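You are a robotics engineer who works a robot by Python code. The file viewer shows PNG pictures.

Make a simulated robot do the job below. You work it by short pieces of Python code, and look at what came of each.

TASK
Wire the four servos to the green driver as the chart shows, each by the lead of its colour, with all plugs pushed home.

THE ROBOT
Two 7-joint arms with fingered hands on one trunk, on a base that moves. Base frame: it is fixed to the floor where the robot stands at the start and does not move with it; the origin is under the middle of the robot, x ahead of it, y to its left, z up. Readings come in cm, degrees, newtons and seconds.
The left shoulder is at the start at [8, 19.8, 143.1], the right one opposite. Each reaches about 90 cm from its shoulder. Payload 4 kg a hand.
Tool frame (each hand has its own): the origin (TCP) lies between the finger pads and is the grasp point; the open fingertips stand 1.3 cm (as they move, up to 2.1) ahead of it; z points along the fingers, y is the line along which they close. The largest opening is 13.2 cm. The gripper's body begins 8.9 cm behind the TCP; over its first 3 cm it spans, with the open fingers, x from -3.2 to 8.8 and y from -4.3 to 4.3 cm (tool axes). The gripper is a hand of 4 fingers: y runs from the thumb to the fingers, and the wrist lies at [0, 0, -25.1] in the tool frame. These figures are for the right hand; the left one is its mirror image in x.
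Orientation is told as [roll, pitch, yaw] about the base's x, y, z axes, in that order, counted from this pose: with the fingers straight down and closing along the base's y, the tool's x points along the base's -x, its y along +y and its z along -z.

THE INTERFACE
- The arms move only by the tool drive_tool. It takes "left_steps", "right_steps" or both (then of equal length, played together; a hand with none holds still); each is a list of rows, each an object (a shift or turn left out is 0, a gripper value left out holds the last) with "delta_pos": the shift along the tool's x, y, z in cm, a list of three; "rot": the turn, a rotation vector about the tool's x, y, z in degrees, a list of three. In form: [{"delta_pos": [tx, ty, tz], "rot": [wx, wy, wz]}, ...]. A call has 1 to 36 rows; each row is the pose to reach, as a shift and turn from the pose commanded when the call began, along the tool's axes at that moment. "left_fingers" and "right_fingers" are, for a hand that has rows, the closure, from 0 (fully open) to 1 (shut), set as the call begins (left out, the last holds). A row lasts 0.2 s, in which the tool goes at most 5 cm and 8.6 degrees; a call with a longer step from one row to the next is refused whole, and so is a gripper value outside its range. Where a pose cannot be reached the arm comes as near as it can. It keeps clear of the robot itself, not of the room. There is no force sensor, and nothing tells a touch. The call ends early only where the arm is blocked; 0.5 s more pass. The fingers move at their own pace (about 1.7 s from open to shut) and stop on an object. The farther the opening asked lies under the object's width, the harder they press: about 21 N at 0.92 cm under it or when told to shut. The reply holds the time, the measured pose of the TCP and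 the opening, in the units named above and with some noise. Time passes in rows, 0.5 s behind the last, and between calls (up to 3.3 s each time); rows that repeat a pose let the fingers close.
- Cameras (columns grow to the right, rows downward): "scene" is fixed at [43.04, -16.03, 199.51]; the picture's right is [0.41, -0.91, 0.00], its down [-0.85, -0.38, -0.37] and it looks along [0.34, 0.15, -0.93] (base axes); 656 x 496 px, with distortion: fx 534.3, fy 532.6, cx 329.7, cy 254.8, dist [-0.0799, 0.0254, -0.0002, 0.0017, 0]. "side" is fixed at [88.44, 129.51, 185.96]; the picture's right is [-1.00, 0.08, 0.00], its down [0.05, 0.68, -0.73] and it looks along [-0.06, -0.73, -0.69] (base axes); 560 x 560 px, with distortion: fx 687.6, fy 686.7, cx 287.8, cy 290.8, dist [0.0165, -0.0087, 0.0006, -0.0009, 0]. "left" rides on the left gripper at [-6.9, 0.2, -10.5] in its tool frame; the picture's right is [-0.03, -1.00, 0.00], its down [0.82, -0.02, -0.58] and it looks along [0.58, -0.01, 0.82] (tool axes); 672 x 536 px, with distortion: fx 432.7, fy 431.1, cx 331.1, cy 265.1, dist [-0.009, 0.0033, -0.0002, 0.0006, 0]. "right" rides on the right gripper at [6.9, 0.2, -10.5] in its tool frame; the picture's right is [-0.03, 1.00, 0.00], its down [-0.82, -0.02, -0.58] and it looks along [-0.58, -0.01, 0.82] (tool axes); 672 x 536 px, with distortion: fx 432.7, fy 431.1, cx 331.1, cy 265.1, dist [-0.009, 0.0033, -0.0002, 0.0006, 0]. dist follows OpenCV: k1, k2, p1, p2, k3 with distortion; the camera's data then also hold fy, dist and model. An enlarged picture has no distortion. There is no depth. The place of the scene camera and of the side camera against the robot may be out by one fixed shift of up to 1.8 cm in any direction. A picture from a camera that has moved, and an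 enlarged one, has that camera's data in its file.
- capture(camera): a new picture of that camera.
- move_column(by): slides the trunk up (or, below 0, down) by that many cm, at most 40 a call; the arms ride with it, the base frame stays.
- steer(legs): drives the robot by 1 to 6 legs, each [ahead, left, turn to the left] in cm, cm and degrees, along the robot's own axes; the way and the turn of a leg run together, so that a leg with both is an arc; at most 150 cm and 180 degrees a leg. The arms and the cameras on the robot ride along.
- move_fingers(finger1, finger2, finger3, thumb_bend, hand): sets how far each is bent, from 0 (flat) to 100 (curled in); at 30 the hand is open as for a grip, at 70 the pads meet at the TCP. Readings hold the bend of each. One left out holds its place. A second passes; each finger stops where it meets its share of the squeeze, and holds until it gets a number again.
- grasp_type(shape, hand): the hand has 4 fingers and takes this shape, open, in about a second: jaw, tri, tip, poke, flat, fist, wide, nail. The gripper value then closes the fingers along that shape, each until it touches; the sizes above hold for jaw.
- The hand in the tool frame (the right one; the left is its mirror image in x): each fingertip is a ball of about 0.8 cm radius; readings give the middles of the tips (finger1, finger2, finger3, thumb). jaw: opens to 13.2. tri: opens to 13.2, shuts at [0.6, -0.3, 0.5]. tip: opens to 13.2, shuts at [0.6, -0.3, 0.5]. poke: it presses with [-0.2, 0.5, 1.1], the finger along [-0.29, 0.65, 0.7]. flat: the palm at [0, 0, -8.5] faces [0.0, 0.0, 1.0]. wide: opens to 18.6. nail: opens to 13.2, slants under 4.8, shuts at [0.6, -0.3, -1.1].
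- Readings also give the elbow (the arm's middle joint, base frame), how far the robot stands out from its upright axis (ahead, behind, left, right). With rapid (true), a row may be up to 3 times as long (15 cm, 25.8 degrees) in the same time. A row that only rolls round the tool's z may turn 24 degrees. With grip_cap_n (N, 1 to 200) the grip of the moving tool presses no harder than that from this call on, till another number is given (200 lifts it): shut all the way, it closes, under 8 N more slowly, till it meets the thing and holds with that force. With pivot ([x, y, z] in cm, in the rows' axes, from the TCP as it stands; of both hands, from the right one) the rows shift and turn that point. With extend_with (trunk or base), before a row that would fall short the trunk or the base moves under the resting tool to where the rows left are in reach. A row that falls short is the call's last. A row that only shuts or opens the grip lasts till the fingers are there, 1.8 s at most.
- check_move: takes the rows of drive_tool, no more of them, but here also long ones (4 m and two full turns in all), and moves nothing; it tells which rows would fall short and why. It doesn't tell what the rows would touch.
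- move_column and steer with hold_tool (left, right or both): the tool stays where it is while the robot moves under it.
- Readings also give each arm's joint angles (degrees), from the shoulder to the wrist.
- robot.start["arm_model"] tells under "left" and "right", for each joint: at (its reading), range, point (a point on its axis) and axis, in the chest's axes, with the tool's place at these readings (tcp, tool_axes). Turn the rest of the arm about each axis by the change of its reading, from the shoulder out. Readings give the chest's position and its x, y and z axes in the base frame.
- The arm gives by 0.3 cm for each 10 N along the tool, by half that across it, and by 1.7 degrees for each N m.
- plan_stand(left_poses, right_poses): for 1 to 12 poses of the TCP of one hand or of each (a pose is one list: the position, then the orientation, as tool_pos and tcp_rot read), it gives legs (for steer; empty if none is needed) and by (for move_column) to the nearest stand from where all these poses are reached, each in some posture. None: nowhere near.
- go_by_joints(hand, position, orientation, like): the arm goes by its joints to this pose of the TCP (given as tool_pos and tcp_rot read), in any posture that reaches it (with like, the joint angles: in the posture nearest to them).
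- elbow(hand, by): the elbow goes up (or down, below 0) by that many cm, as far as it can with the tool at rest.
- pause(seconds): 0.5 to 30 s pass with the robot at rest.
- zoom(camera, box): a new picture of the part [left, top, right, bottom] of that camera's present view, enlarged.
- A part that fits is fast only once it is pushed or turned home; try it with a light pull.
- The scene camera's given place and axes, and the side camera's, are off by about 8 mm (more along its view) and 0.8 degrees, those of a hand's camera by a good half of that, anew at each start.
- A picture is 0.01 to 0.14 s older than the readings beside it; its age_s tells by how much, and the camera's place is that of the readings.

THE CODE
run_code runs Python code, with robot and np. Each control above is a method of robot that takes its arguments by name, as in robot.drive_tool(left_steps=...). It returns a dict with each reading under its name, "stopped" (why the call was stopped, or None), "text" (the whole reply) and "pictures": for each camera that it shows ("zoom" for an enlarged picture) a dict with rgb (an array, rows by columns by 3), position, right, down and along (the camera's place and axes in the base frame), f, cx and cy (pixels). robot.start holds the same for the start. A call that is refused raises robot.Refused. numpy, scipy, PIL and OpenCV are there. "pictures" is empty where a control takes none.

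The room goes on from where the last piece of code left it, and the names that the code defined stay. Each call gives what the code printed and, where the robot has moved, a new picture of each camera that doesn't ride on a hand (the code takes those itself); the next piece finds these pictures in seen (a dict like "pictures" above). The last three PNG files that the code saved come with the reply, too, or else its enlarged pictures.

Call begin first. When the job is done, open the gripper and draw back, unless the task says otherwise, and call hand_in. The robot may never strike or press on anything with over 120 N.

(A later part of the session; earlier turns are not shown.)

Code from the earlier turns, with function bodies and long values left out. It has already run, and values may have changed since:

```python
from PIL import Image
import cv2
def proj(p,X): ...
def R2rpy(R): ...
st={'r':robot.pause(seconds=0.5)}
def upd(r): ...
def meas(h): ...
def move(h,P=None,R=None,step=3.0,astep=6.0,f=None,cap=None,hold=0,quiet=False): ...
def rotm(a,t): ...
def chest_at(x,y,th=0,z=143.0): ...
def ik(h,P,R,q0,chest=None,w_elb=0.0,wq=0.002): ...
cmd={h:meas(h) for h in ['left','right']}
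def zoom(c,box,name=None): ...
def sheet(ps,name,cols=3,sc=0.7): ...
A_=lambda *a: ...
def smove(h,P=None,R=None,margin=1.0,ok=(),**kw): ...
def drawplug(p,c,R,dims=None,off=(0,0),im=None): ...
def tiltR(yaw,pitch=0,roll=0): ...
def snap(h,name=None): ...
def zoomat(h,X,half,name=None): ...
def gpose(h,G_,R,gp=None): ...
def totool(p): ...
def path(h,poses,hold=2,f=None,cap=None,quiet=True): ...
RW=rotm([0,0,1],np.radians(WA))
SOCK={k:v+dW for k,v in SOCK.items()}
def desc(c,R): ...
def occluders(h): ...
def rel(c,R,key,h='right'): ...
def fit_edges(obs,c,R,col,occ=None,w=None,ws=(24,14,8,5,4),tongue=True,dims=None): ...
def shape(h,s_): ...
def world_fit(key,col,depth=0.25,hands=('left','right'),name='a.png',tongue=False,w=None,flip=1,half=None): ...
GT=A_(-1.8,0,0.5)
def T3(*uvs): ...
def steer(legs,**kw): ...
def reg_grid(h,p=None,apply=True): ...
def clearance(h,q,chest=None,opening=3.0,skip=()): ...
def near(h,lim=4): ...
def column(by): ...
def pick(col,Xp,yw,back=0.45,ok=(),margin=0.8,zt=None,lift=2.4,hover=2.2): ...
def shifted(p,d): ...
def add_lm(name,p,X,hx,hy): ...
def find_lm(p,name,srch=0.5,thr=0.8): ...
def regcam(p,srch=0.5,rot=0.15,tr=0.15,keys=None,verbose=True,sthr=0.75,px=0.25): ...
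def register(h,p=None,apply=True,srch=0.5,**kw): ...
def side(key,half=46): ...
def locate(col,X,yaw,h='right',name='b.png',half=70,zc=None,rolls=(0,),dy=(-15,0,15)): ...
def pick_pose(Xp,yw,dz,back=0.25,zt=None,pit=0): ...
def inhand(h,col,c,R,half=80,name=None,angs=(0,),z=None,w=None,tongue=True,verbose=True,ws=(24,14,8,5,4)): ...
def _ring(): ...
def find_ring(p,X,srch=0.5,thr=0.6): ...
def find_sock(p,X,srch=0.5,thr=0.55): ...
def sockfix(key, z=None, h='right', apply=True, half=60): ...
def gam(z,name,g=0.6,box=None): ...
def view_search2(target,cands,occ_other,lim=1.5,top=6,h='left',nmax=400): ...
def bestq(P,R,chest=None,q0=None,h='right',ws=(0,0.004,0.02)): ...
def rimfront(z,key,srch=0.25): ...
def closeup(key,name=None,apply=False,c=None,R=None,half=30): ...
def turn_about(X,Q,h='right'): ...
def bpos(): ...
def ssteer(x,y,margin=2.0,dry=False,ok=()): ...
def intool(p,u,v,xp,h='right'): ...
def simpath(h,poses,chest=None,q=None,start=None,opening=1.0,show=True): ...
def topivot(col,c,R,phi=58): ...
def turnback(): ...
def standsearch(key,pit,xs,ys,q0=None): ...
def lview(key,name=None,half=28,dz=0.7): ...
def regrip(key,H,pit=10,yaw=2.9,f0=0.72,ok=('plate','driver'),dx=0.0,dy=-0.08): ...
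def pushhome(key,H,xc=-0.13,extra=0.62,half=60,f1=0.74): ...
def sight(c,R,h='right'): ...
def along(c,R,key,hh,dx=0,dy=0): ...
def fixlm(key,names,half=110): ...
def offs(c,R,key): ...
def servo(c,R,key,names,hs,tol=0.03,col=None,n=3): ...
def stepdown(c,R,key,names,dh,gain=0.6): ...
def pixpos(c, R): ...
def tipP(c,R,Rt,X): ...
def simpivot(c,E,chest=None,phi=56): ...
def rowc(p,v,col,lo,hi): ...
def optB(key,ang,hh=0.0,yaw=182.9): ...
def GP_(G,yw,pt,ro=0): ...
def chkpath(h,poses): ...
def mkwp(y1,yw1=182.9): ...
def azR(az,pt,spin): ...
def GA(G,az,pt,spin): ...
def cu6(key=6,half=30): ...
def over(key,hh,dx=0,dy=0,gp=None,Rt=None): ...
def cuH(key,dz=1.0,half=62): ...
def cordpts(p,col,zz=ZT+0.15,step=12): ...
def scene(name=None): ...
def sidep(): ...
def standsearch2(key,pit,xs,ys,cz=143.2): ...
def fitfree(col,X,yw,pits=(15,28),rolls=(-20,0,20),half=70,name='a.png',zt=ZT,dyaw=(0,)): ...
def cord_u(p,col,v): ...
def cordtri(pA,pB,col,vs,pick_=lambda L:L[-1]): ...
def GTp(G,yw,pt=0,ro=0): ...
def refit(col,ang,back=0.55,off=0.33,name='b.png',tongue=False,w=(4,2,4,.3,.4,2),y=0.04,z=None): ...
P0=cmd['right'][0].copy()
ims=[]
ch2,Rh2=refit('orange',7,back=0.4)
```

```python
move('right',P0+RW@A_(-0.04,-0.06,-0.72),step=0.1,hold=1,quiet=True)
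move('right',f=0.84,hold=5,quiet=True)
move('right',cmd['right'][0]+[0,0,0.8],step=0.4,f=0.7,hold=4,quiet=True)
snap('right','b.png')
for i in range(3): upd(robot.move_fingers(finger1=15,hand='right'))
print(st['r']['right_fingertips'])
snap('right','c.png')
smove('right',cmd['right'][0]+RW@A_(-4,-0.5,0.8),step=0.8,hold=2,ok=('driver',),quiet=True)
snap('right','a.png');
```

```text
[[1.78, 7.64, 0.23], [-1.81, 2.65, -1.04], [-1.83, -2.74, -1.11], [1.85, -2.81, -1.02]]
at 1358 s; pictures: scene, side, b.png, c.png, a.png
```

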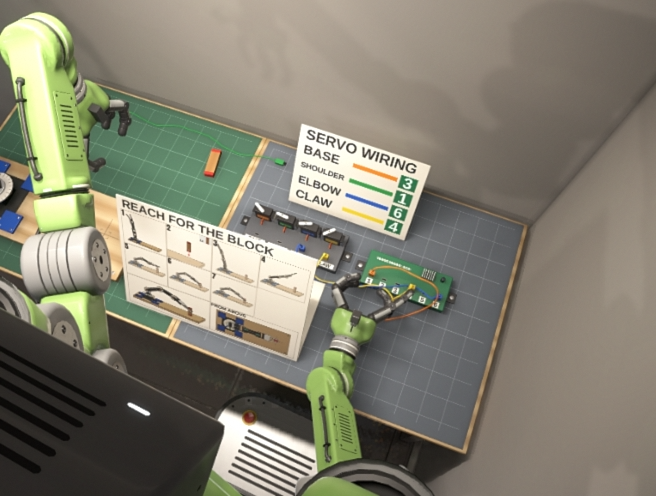

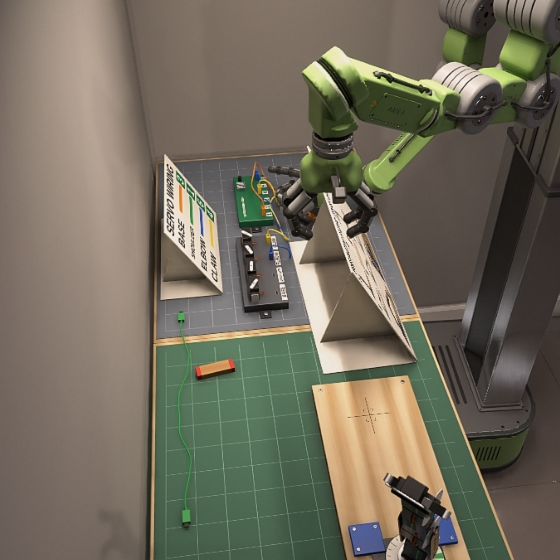

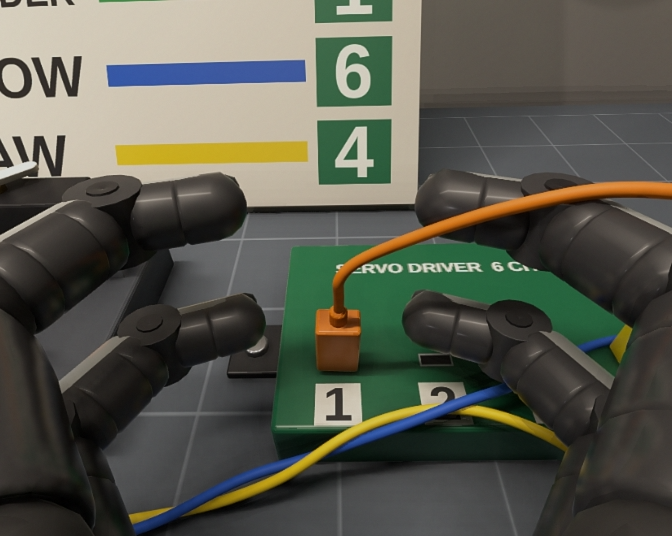

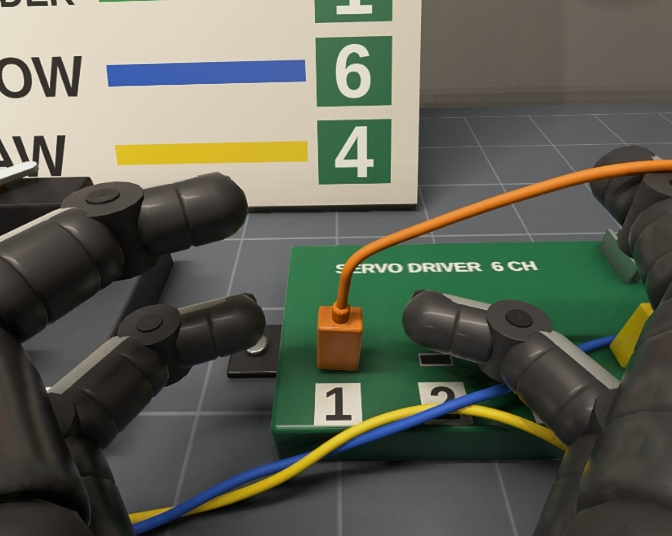

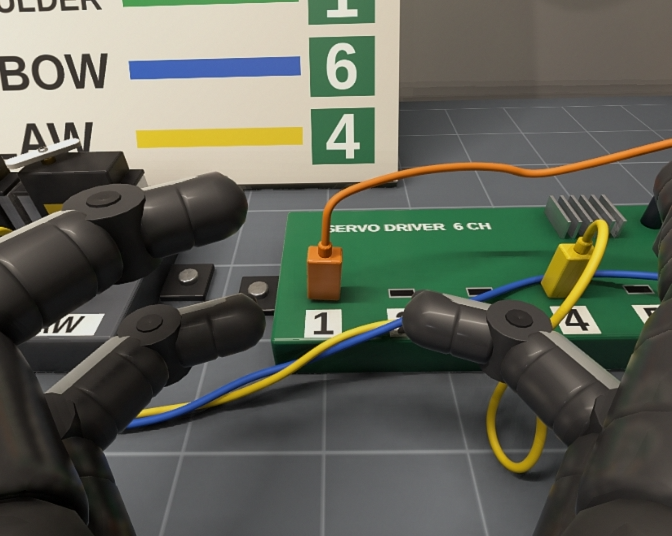

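```python
move('right',f=0.55,cap=200,hold=1,quiet=True)
back=[GP_((78,-12,94),180,76),GP_((80,-14,96),168,60),GP_((81,-15,97),140,25),GP_((81,-15,97),90,5),GP_((80,-16,97),40,0),GP_((80,-22,97),2.9,5)]
simpath('right',back,opening=6)
for P,Rt in back: smove('right',P,Rt,step=2.5,astep=6,quiet=True)
shape('right','tip')
for pit in (11,13): print(pit);standsearch2('BASE',pit,np.arange(31,38,1.0),range(6,16,2))
ssteer(34,9,dry=True)
```

```text
plan right ikerr 0.00 [-29. -28.  12.  95.  89.  33.  -9.] {}
plan right ikerr 0.00 [-27. -30.  28.  94. 119.  58. -49.] {}
plan right ikerr 0.00 [-18. -12.  43.  75. 122. 113. -72.] {}
plan right ikerr 0.00 [ -9.  -1.  41.  66. 124. 136. -44.] {}
plan right ikerr 0.00 [ -6.  -3.  35.  78. 125. 141.   1.] {}
plan right ikerr 0.00 [  1.   0.  34.  75. 117. 151.  24.] {}
11
  2.7 35.0 6 [-38.  50.  -3.  17. 161.  88.  97.] fore {'servos': 2.0}
  2.6 32.0 10 [-33.  53.  -7.  18. 160.  87.  92.] fore {'servos': 2.0}
  2.3 31.0 12 [-30.  49.  -1.  16. 159.  89.  90.] fore {'servos': 2.0}
  2.3 34.0 8 [-36.  45.   5.  16. 160.  90.  94.] fore {'servos': 2.0}
  2.2 36.0 6 [-39.  41.   9.  17. 160.  91.  97.] fore {'servos': 2.0}
13
  3.0 36.0 6 [-38.  50.  -2.  17. 161.  90.  96.] fore {'servos': 1.9}
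  2.9 33.0 10 [-33.  52.  -5.  17. 160.  90.  91.] fore {'servos': 1.9}
  2.6 35.0 8 [-36.  44.   6.  16. 160.  92.  93.] fore {'servos': 1.9}
  2.6 32.0 12 [-31.  48.   0.  16. 159.  91.  89.] fore {'servos': 1.9}
  2.6 37.0 6 [-39.  41.  10.  16. 160.  93.  96.] fore {'servos': 1.9}
{}
at 1371 s; pictures: scene, side
```

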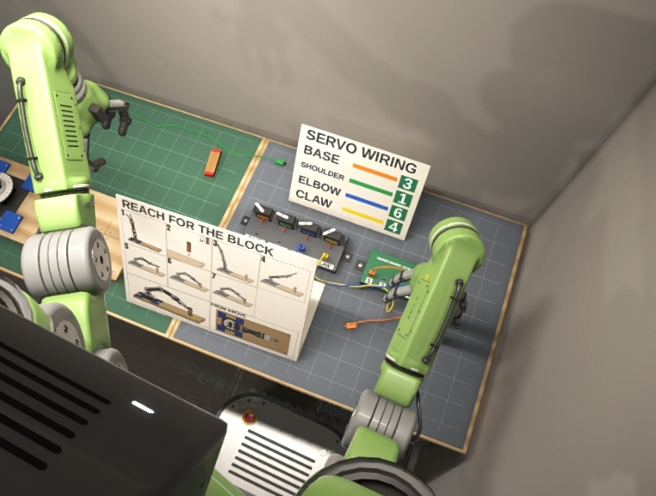

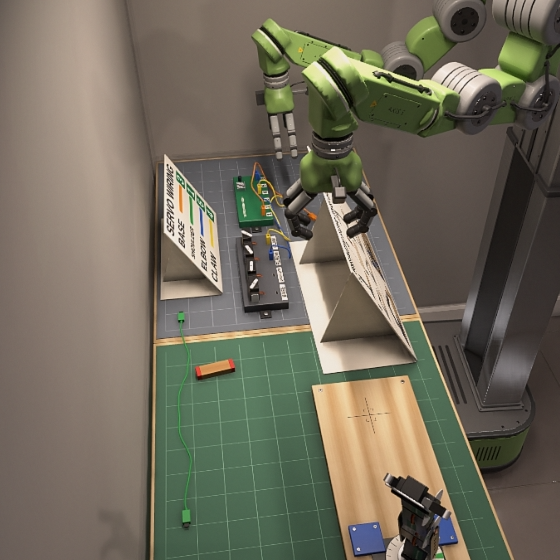

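```python
Rt=tiltR(2.9,11);q0=np.array([-33,40,10,17,160,90,91.])
for bx,by in [(33,10),(35,9),(36,8),(37,6),(35,11),(38,8)]:
    chs=chest_at(bx+0.3,by,0,143.1);q,e=ik('right',gpose('right',SOCK['BASE']+[0,0,1.3],Rt,GT),Rt,q0,chs);c=clearance('right',q,chs,1.3)
    print(bx,by,q.round(0),round(e,3),{k:(round(v[0],1),v[1]) for k,v in c.items() if v[0]<5 and k not in('plate','table')})
r=ssteer(35,9)
column(st['r']['trunk travel left (down, up)'][1]) if st['r']['trunk travel left (down, up)'][1]>0.3 else None
smove('right',gpose('right',SOCK[1]+RW@A_(0.5,0,9.5),Rt,GT),Rt,f=0.72,step=1.5,hold=3)
p=snap('right','a.png');print(register('right',p,srch=0.9,tr=0.5,rot=0.3))
```

```text
33 10 [-33.  37.  17.  17. 157.  96.  90.] 0.001 {'card': (2.8, 'fore'), 'servos': (2.0, 'finger')}
35 9 [-35.  30.  23.  20. 155.  99.  91.] 0.001 {'card': (2.3, 'fore'), 'servos': (2.0, 'finger')}
36 8 [-37.  29.  23.  21. 155. 100.  92.] 0.001 {'card': (2.2, 'fore'), 'servos': (2.0, 'finger')}
37 6 [-39.  32.  21.  21. 156.  99.  95.] 0.001 {'card': (2.5, 'fore'), 'servos': (2.0, 'finger')}
35 11 [-34.  25.  27.  23. 154. 102.  88.] 0.001 {'card': (1.8, 'fore'), 'servos': (2.0, 'finger')}
38 8 [-38.  22.  28.  26. 154. 104.  92.] 0.001 {'card': (1.6, 'fore'), 'servos': (2.0, 'finger')}
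{}
base [35.0, 9.24, -0.1] L [80.28, 53.18, 116.82] R [82.91, -11.33, 96.02] [0.0, 5.1, 2.9] chest [35.31, 9.14, 143.0]
right [82.71 -9.3  92.89] [-0.2, 10.8, 2.9] err [-0.17  0.05  0.17] 0.28 open 3.55 q [-2.4, 7.0, 24.1, 73.1, 115.1, 153.4, 24.7]
reg [2, 'L1', 'L4', 'L5', 'CLAWl'] shift [-0.02  0.1   0.15 -0.14  0.01 -0.01] res 1.0
[-0.02  0.1   0.15 -0.14  0.01 -0.01]
at 1378 s; pictures: scene, side, a.png
```

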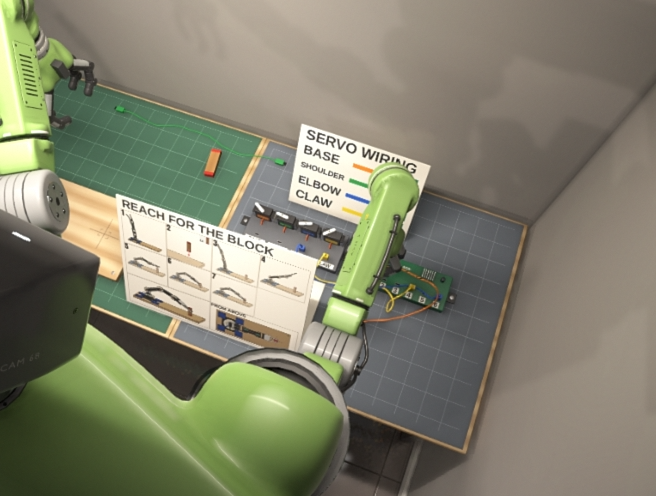

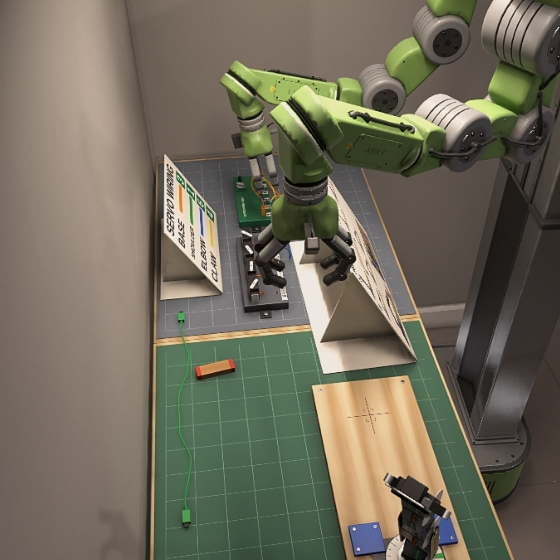

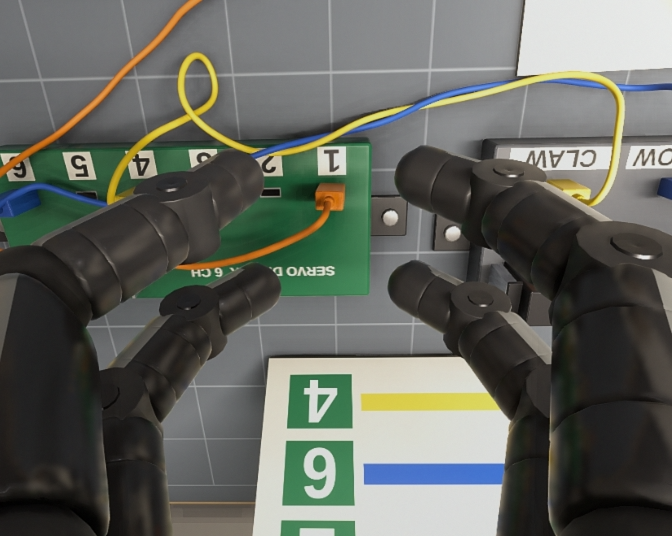

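```python
def overT(key,hh,dx=0,dy=0,Rt=None): return over(key,hh,dx,dy,GT,Rt)
smove('right',*overT(1,7.5,3.2,0,Rt),step=1.2,quiet=True)
smove('right',*overT(1,3.4,3.2,0,Rt),step=0.8,hold=1,quiet=True,ok=('driver',))
snap('right','c.png')
smove('right',*overT(1,3.2,0,0,Rt),step=0.6,hold=2,quiet=True,ok=('driver',))
p=snap('right');print(register('right',p,srch=0.5))
smove('right',*overT(1,1.85,0,-0.04,Rt),step=0.4,f=0.8,hold=3,ok=('driver',))
p=snap('right','a.png');print(register('right',p,srch=0.5))
z=zoomat('right',SOCK[1]+[0,0,1.3],90);gam(z,'b.png',0.7);print(st['r']['right_fingertips'])
```

```text
reg [2, 'L1', 'txt'] shift [-0.1   0.12  0.03  0.01 -0.04  0.1 ] res 0.6
[-0.1   0.12  0.03  0.01 -0.04  0.1 ]
right [82.32 -9.36 85.2 ] [0.2, 11.1, 2.9] err [-0.06  0.05  0.13] 0.22 open 2.68 q [-1.9, 12.9, 8.9, 70.5, 133.2, 129.7, 42.0]
   near {'driver': (1.3, 'finger')}
reg [2, 'L1', 'L4', 'txt'] shift [ 0.01 -0.05  0.02  0.04 -0.05  0.08] res 0.5
[ 0.01 -0.05  0.02  0.04 -0.05  0.08]
[[1.76, 2.16, 0.55], [-1.81, 2.21, 0.53], [-1.82, -2.19, 0.53], [1.93, -2.02, 0.45]]
at 1384 s; pictures: scene, side, c.png, a.png, b.png
```

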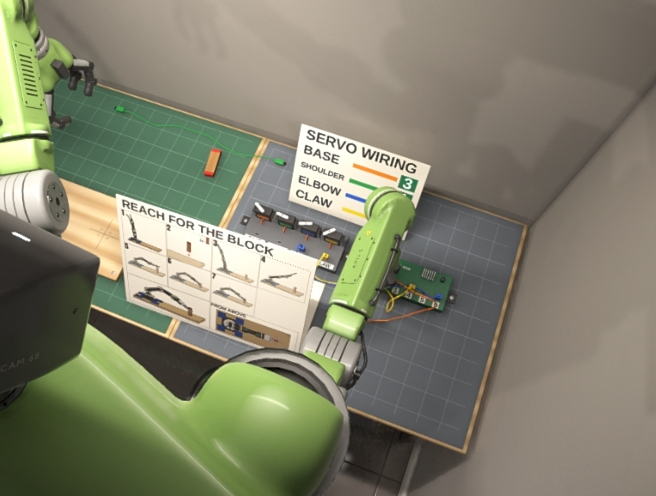

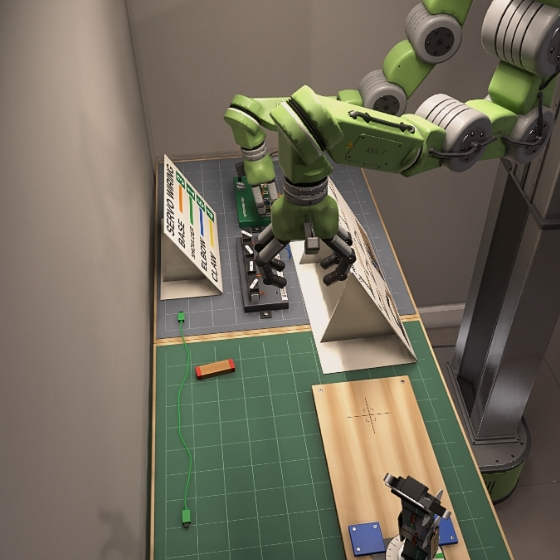

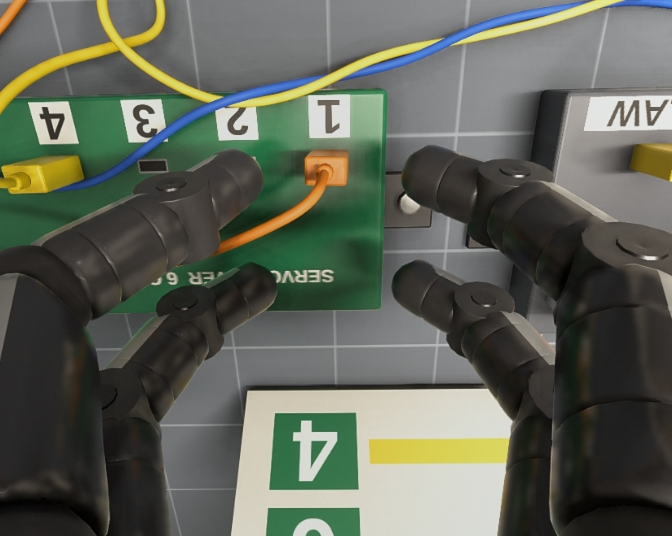

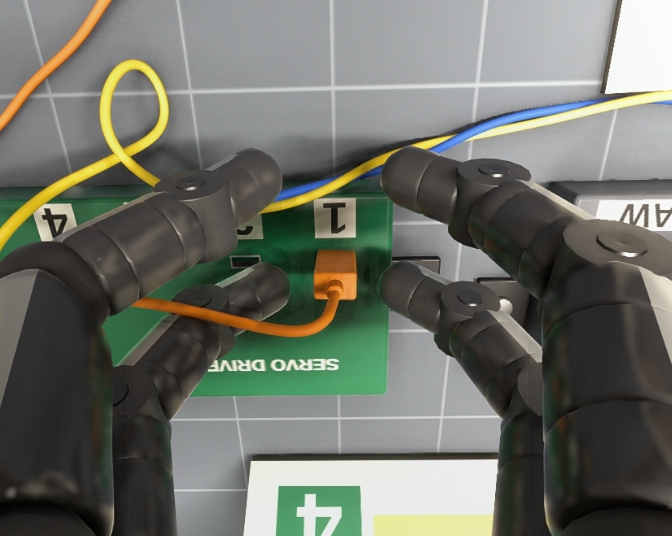

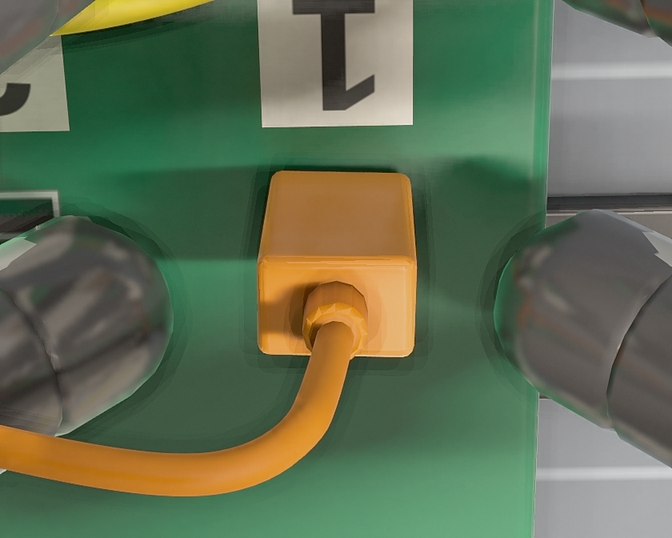

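```python
move('right',*overT(1,1.85,-0.16,-0.02,Rt),step=0.2,hold=2,quiet=True)
z0=zoomat('right',SOCK[1]+[0,0,1.3],70)
move('right',f=0.965,cap=15,hold=8,quiet=True);print(st['r']['right_fingertips'])
p=snap('right');print(register('right',p,srch=0.4))
t,Rt=cmd['right']
Rw=np.c_[A_(0,0,-1),RW[:,1],np.cross(A_(0,0,-1),RW[:,1])]
cH=Rt.T@(SOCK[1]+[0,0,0.2+1.1]-t);RH=Rt.T@Rw;print('from holder',end=' ');desc(cH,RH)
ch,Rh,im1,_=inhand('right','orange',cH,RH,tongue=False,w=(6,2,6,.3,.5,2))
Pp=t.copy();e0=meas('right')[0]-Pp
for dz in (0.35,0.7,1.2):
    move('right',Pp+[0,0,dz],step=0.12,hold=2,quiet=True);print(dz,'lag',(meas('right')[0]-e0-cmd['right'][0]).round(2))
ch,Rh,im2,_=inhand('right','orange',cH,RH,tongue=False,w=(6,2,6,.3,.5,2))
sheet([im1,im2],'a.png',2,1);snap('right','b.png');
```

```text
[[1.76, 0.95, 0.47], [-1.79, 1.24, 0.55], [-1.83, -1.18, 0.53], [1.89, -0.95, 0.53]]
reg ['L1', 'L4', 'txt'] shift [ 0.08  0.02  0.04  0.07 -0.1   0.06] res 0.8
[ 0.08  0.02  0.04  0.07 -0.1   0.06]
from holder centre [-2.    0.01  1.06] ang 79.1 side -0.1 twist -0.1 tip [-2.33  0.    2.78]
score 1.00 rel grip [ 0.42  0.02 -0.12] centre [-1.81  0.05  0.98] ang 75.0 side -1.0 twist -1.3 tip [-2.26  0.02  2.67]
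0.35 lag [-0.23 -0.06 -0.23]
0.7 lag [ 0.   -0.03  0.04]
1.2 lag [-0.21 -0.06 -0.14]
score 0.08 rel grip [0.6  0.01 0.24] centre [-2.06  0.05  1.01] ang 79.2 side -0.1 twist 4.0 tip [-2.39  0.04  2.73]
at 1392 s; pictures: scene, side, a.png, b.png
```

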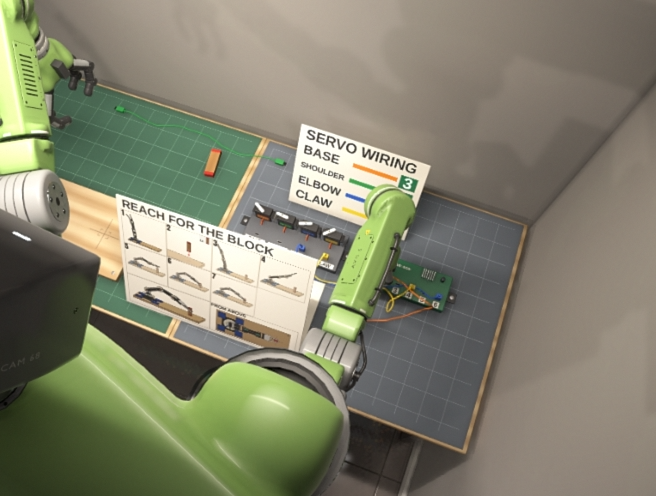

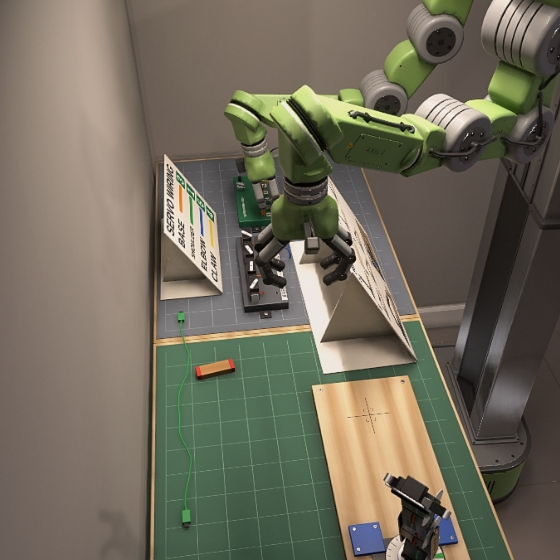

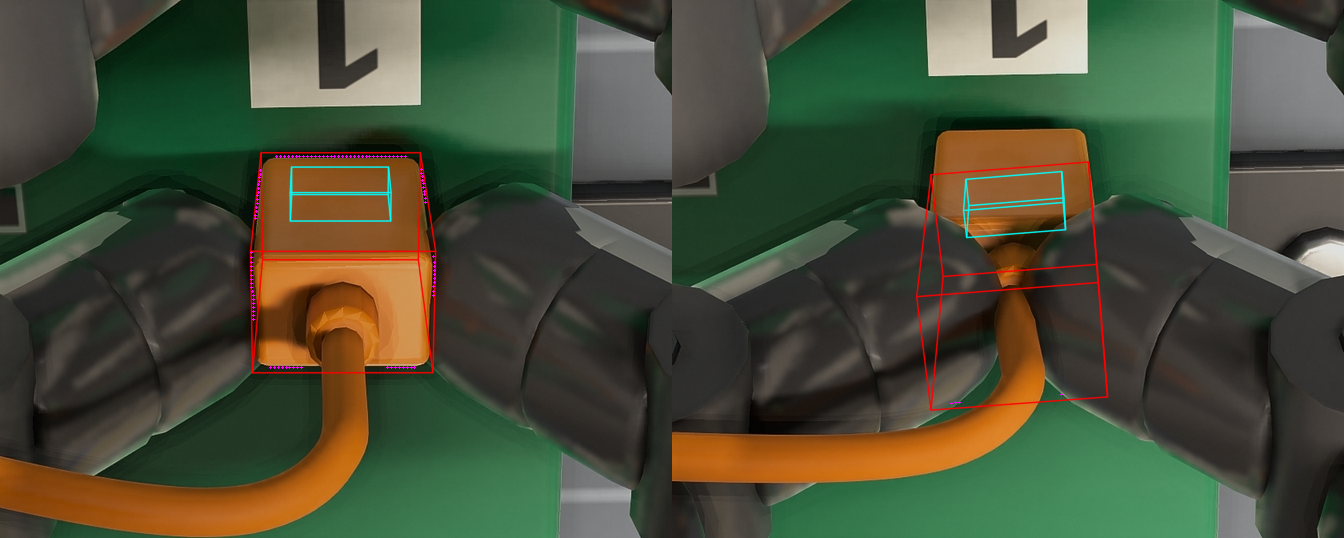

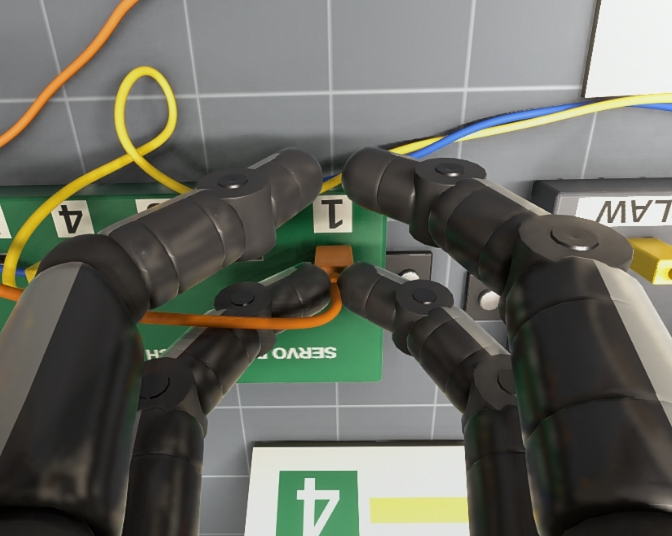

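```python
move('right',f=0.72,hold=5,quiet=True)
smove('right',*overT(1,8.0,0.6,0,Rt),step=1.0,hold=1,quiet=True)
R2_=tiltR(2.9,-8)
smove('right',gpose('right',SOCK[1]+RW@A_(-7,-3.2,7.5),R2_,GT),R2_,f=0.2,step=1.5,hold=2,quiet=True)
smove('right',gpose('right',SOCK[1]+RW@A_(-9,-3.2,3.0),R2_,GT),R2_,step=1.5,hold=3,margin=0.5)
p=snap('right','a.png');print(register('right',p,srch=0.6))
ims=[]
for k in (1,4):
    z=zoomat('right',SOCK[k]+[0,0,0.8],40);im=(255*(z['rgb']/255.)**0.55).astype(np.uint8).copy()
    for H in (0,0.2):
        for sy in (-1,1): cv2.drawMarker(im,tuple(proj(z,SOCK[k]+RW@A_(-0.45,0.75*sy,H+0.02)).round().astype(int).tolist()),(255,0,0),cv2.MARKER_CROSS,8)
    ims.append(im[::-1,::-1])
sheet(ims,'b.png',2,1)
```

```text
right [ 73.19 -13.06  85.74] [0.0, -7.6, 2.8] err [-0.18 -0.03  0.11] 0.41 open 10.5 q [5.1, -18.1, 10.7, 105.6, 145.4, 110.2, 46.4]
reg [2, 5, 'L1', 'L3', 'L4', 'txt2'] shift [-0.06  0.   -0.12 -0.02  0.2  -0.01] res 1.3
[-0.06  0.   -0.12 -0.02  0.2  -0.01]
at 1399 s; pictures: scene, side, a.png, b.png
```

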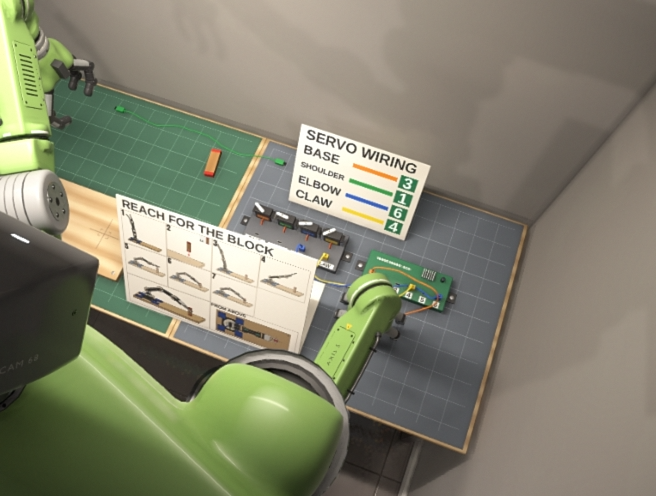

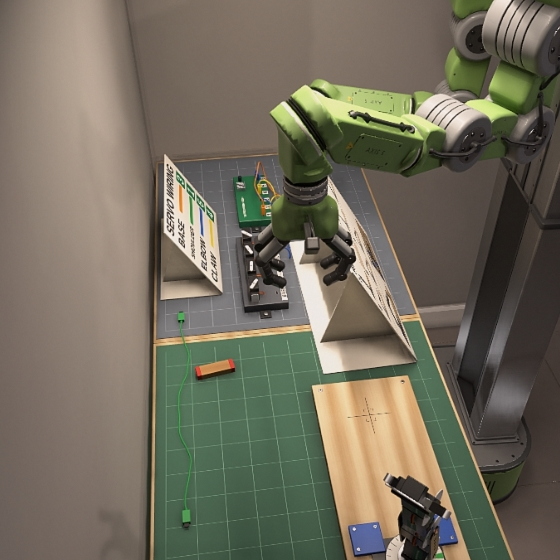

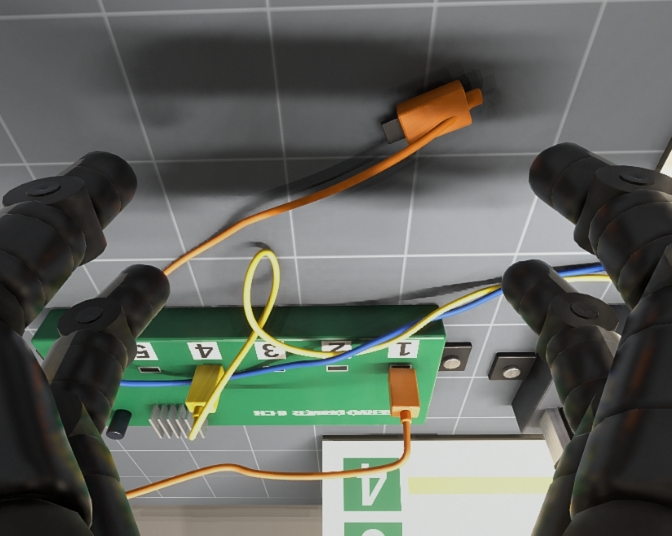

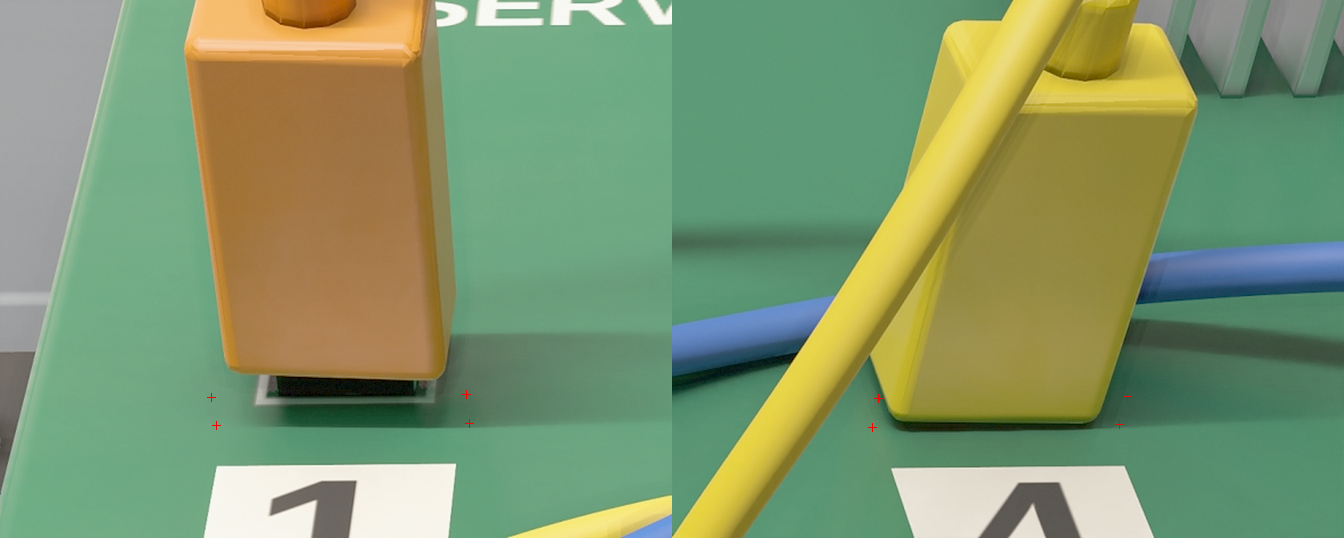

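```python
Rt=tiltR(2.9,10)
smove('right',gpose('right',SOCK[1]+RW@A_(-6,-2,9),R2_,GT),R2_,step=1.5,f=0.72,quiet=True,margin=0.5)
smove('right',*overT(1,8.5,2.5,0,Rt),step=1.5,quiet=True)
smove('right',*overT(1,3.4,2.5,0,Rt),step=0.8,hold=1,quiet=True,ok=('driver',))
smove('right',*overT(1,3.2,-0.1,0,Rt),step=0.6,hold=2,quiet=True,ok=('driver',))
p=snap('right');print(register('right',p,srch=0.5))
smove('right',*overT(1,1.45,-0.1,-0.02,Rt),step=0.4,f=0.8,hold=3,ok=('driver',))
p=snap('right','a.png');print(register('right',p,srch=0.5))
move('right',*overT(1,1.45,-0.1,-0.02,Rt),hold=2,quiet=True)
z=zoomat('right',SOCK[1]+[0,0,1.3],90);gam(z,'b.png',0.7);print(st['r']['right_fingertips'])
```

```text
reg [2, 'L1', 'txt'] shift [ 0.05 -0.06  0.1   0.01 -0.05 -0.03] res 0.5
[ 0.05 -0.06  0.1   0.01 -0.05 -0.03]
right [82.1  -9.2  84.62] [0.1, 10.0, 2.6] err [-0.17  0.2  -0.02] 0.33 open 2.67 q [-2.1, 11.7, 9.1, 71.2, 134.6, 127.4, 44.0]
   near {'driver': (0.8, 'finger')}
reg ['txt'] shift [-0.01  0.02 -0.01  0.   -0.   -0.  ] res 0.0
[-0.01  0.02 -0.01  0.   -0.   -0.  ]
[[1.79, 2.02, 0.48], [-1.79, 2.01, 0.49], [-1.76, -2.02, 0.46], [1.86, -2.13, 0.59]]
at 1408 s; pictures: scene, side, a.png, b.png
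```

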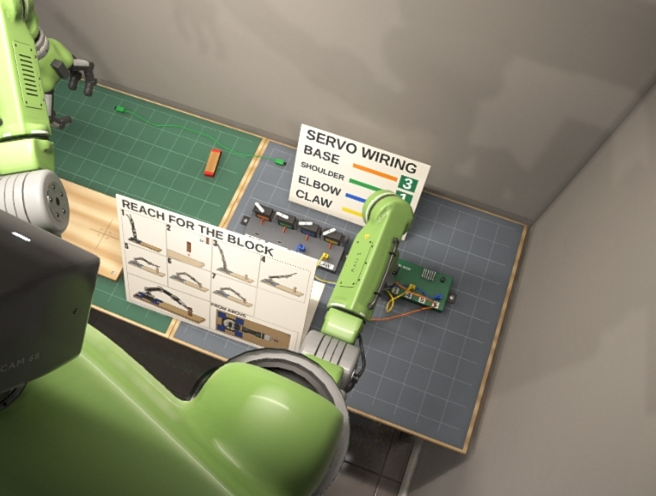

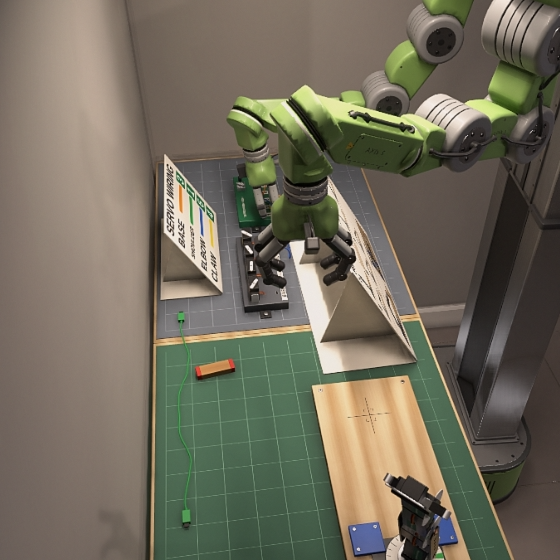

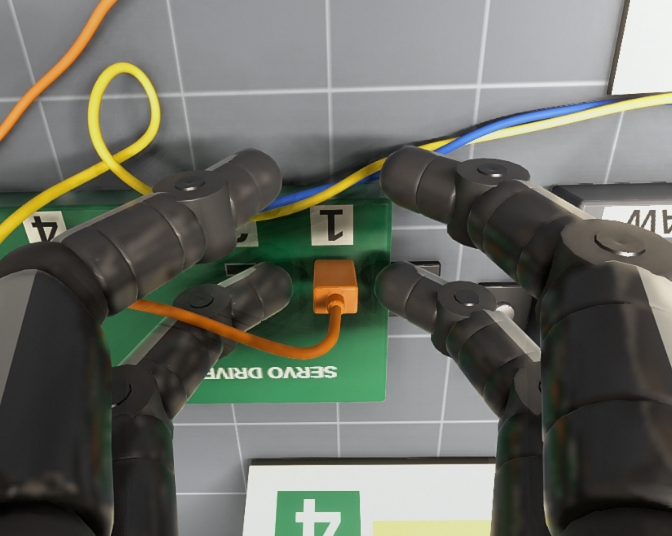

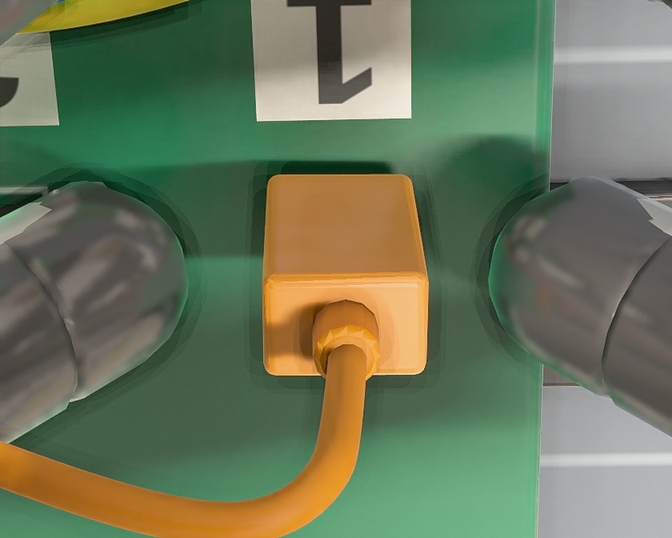

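```python
move('right',f=1.0,cap=200,hold=8,quiet=True);print(st['r']['right_fingertips'])
t,Rt=cmd['right']
cH=Rt.T@(SOCK[1]+[0,0,0.33+1.1]-t);RH=Rt.T@Rw;print('from holder',end=' ');desc(cH,RH)
ch,Rh,im1,_=inhand('right','orange',cH,RH,tongue=False,w=(6,2,6,.3,.5,2))
Pp=t.copy();e0=meas('right')[0]-Pp;ims=[im1]
for k in range(3):
    poses=[(Pp+RW@A_(0,0.09*(-1)**i*(i<3),0.25*k+0.0625*(i+1)),Rt) for i in range(4)]
    path('right',[q for q in poses for _ in range(2)],hold=1);print(k,'lag',(meas('right')[0]-e0-cmd['right'][0]).round(2))
    ch,Rh,im2,_=inhand('right','orange',ch,Rh,tongue=False,w=(4,2,4,.3,.5,2));ims.append(im2)
sheet(ims,'a.png',2,1);
```

```text
[[1.81, 0.59, 0.65], [-1.83, 1.17, 0.43], [-1.71, -1.15, 0.42], [1.87, -0.31, 0.49]]
from holder centre [-1.9   0.02  0.5 ] ang 80.0 side 0.0 twist 0.0 tip [-2.21  0.02  2.23]
score 0.64 rel grip [ 0.2  -0.08  0.13] centre [-1.94 -0.07  0.59] ang 77.3 side 0.0 twist 0.1 tip [-2.32 -0.07  2.3 ]
0 lag [ 0.16 -0.07  0.24]
score 0.38 rel grip [-0.01 -0.19  0.07] centre [-1.86 -0.11  0.46] ang 79.1 side 0.0 twist 0.4 tip [-2.19 -0.11  2.18]
1 lag [ 0.01 -0.24  0.23]
score 0.39 rel grip [-0.02 -0.3   0.08] centre [-1.88 -0.21  0.45] ang 79.1 side 0.1 twist 0.6 tip [-2.21 -0.21  2.17]
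2 lag [-0.03 -0.25  0.17]
score 0.46 rel grip [-0.02 -0.3   0.09] centre [-1.88 -0.21  0.44] ang 79.1 side -0.1 twist 0.3 tip [-2.21 -0.22  2.16]
at 1419 s; pictures: scene, side, a.png
```

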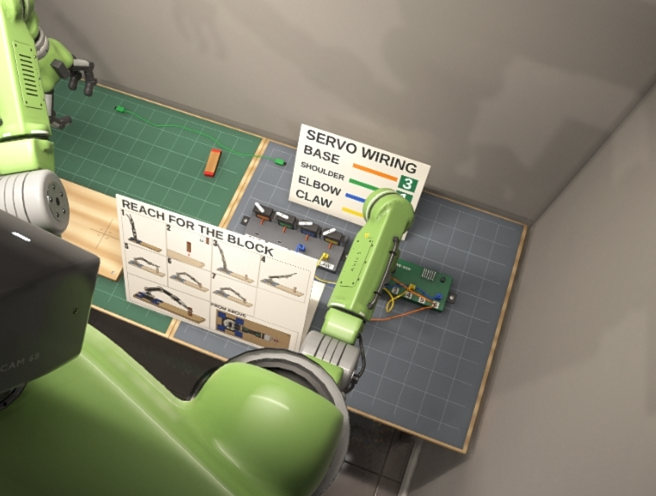

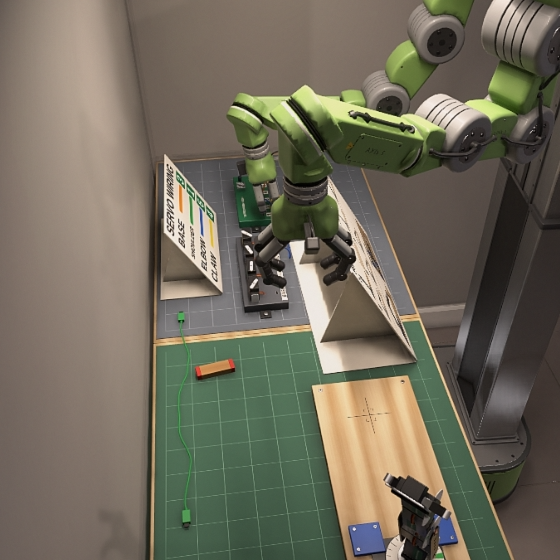

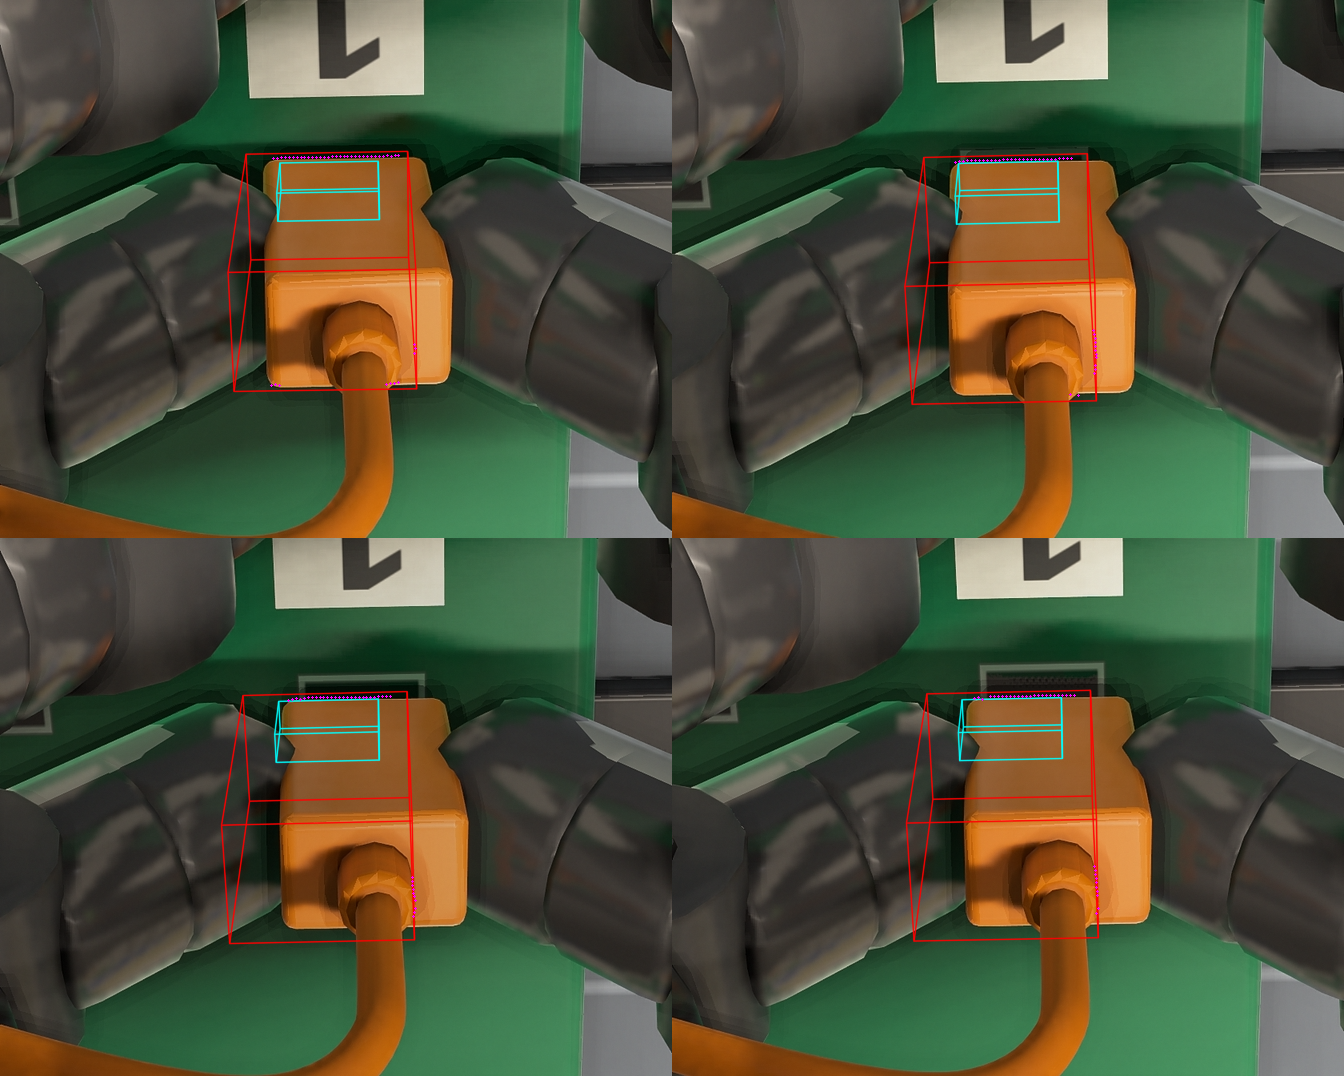

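```python
move('right',Pp+[0,0,2.0],Rt,step=0.4,hold=2,quiet=True)
def fit_tip(col,c,R,name='b.png',w=(3,1,3,.1,.3,.1),multi=True,z=None):
    t,Rt=cmd['right'];z=zoomat('right',t+Rt@c,70) if z is None else z;zt=totool(z);best=None
    for dy in ((-0.12,0,0.12) if multi else (0,)):
      for sd in ((-4,0,4) if multi else (0,)):
        r_=fit_edges([zt],c+[0,dy,0],rotm([1,0,0],np.radians(sd))@R,col,None,w=w,tongue=False,ws=(20,12,7,4,4))
        if best is None or r_[2]>best[2]: best=r_
    c,R,sc,data=best;print('score %.2f'%sc,end=' ');desc(c,R);im=drawplug(zt,c,R)
    for d in data:
        for b in d[3]: cv2.circle(im,tuple(b.round().astype(int).tolist()),1,(255,0,255),-1)
    if name: Image.fromarray(im).save(name)
    return c,R
ch,Rh=fit_tip('orange',cH+[0,0.08,0],RH);print(st['r']['right_fingertips'])
```

```text
score 0.84 centre [-1.77  0.13  0.35] ang 75.8 side -2.0 twist -0.1 tip [-2.2   0.07  2.05]
[[1.81, 0.59, 0.65], [-1.83, 1.17, 0.43], [-1.76, -1.0, 0.53], [1.87, -0.31, 0.49]]
at 1424 s; pictures: scene, side, b.png
```

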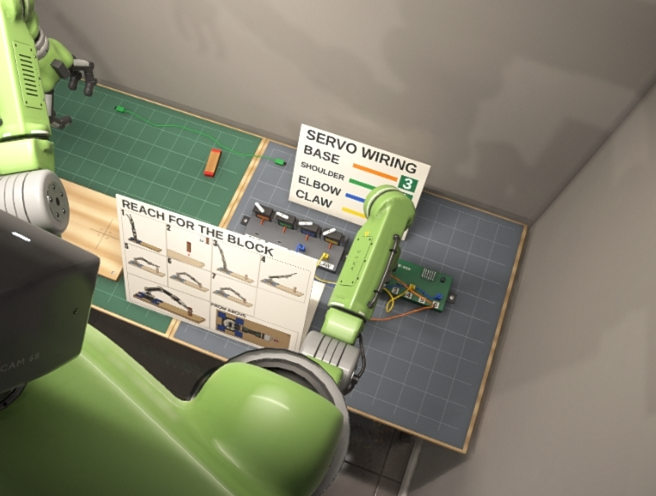

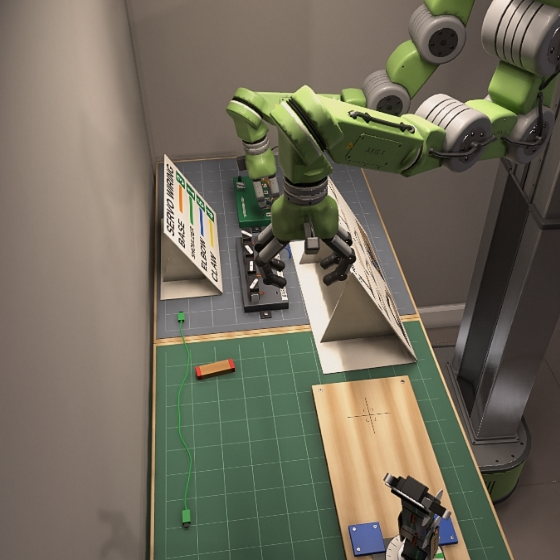

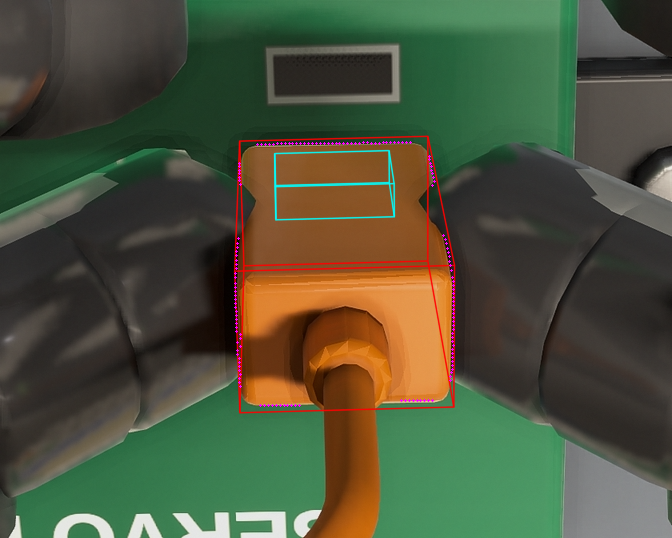

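```python
cF,RF=ch.copy(),Rh.copy()
for w_ in [GTp((83,-11,93),2.9,10),GTp((79,-16,97),2.9,8)]: smove('right',*w_,step=1.5,quiet=True)
move('right',hold=2,quiet=True)
snap('right','a.png')
zz=zoom('scene',[330,240,490,400],'b.png')
print(cmd['left'][0],R2rpy(cmd['left'][1]),st['r']['left_joint angles'])
wl=[(A_(78,52,110),tiltR(88,15)),(A_(79.5,52,103),tiltR(86,32))]
simpath('left',wl,opening=5.3)
```

```text
[ 80.43  53.15 116.74] [ 0.   0.1 89.7] [33.5, -3.4, 95.8, 25.9, 105.1, 164.7, -108.6]
plan left ikerr 0.00 [  40.   -4.   87.   25.  119.  163. -110.] {}
plan left ikerr 0.00 [  44.   15.   58.   21.  133.  160. -112.] {}
at 1432 s; pictures: scene, side, a.png, b.png
```

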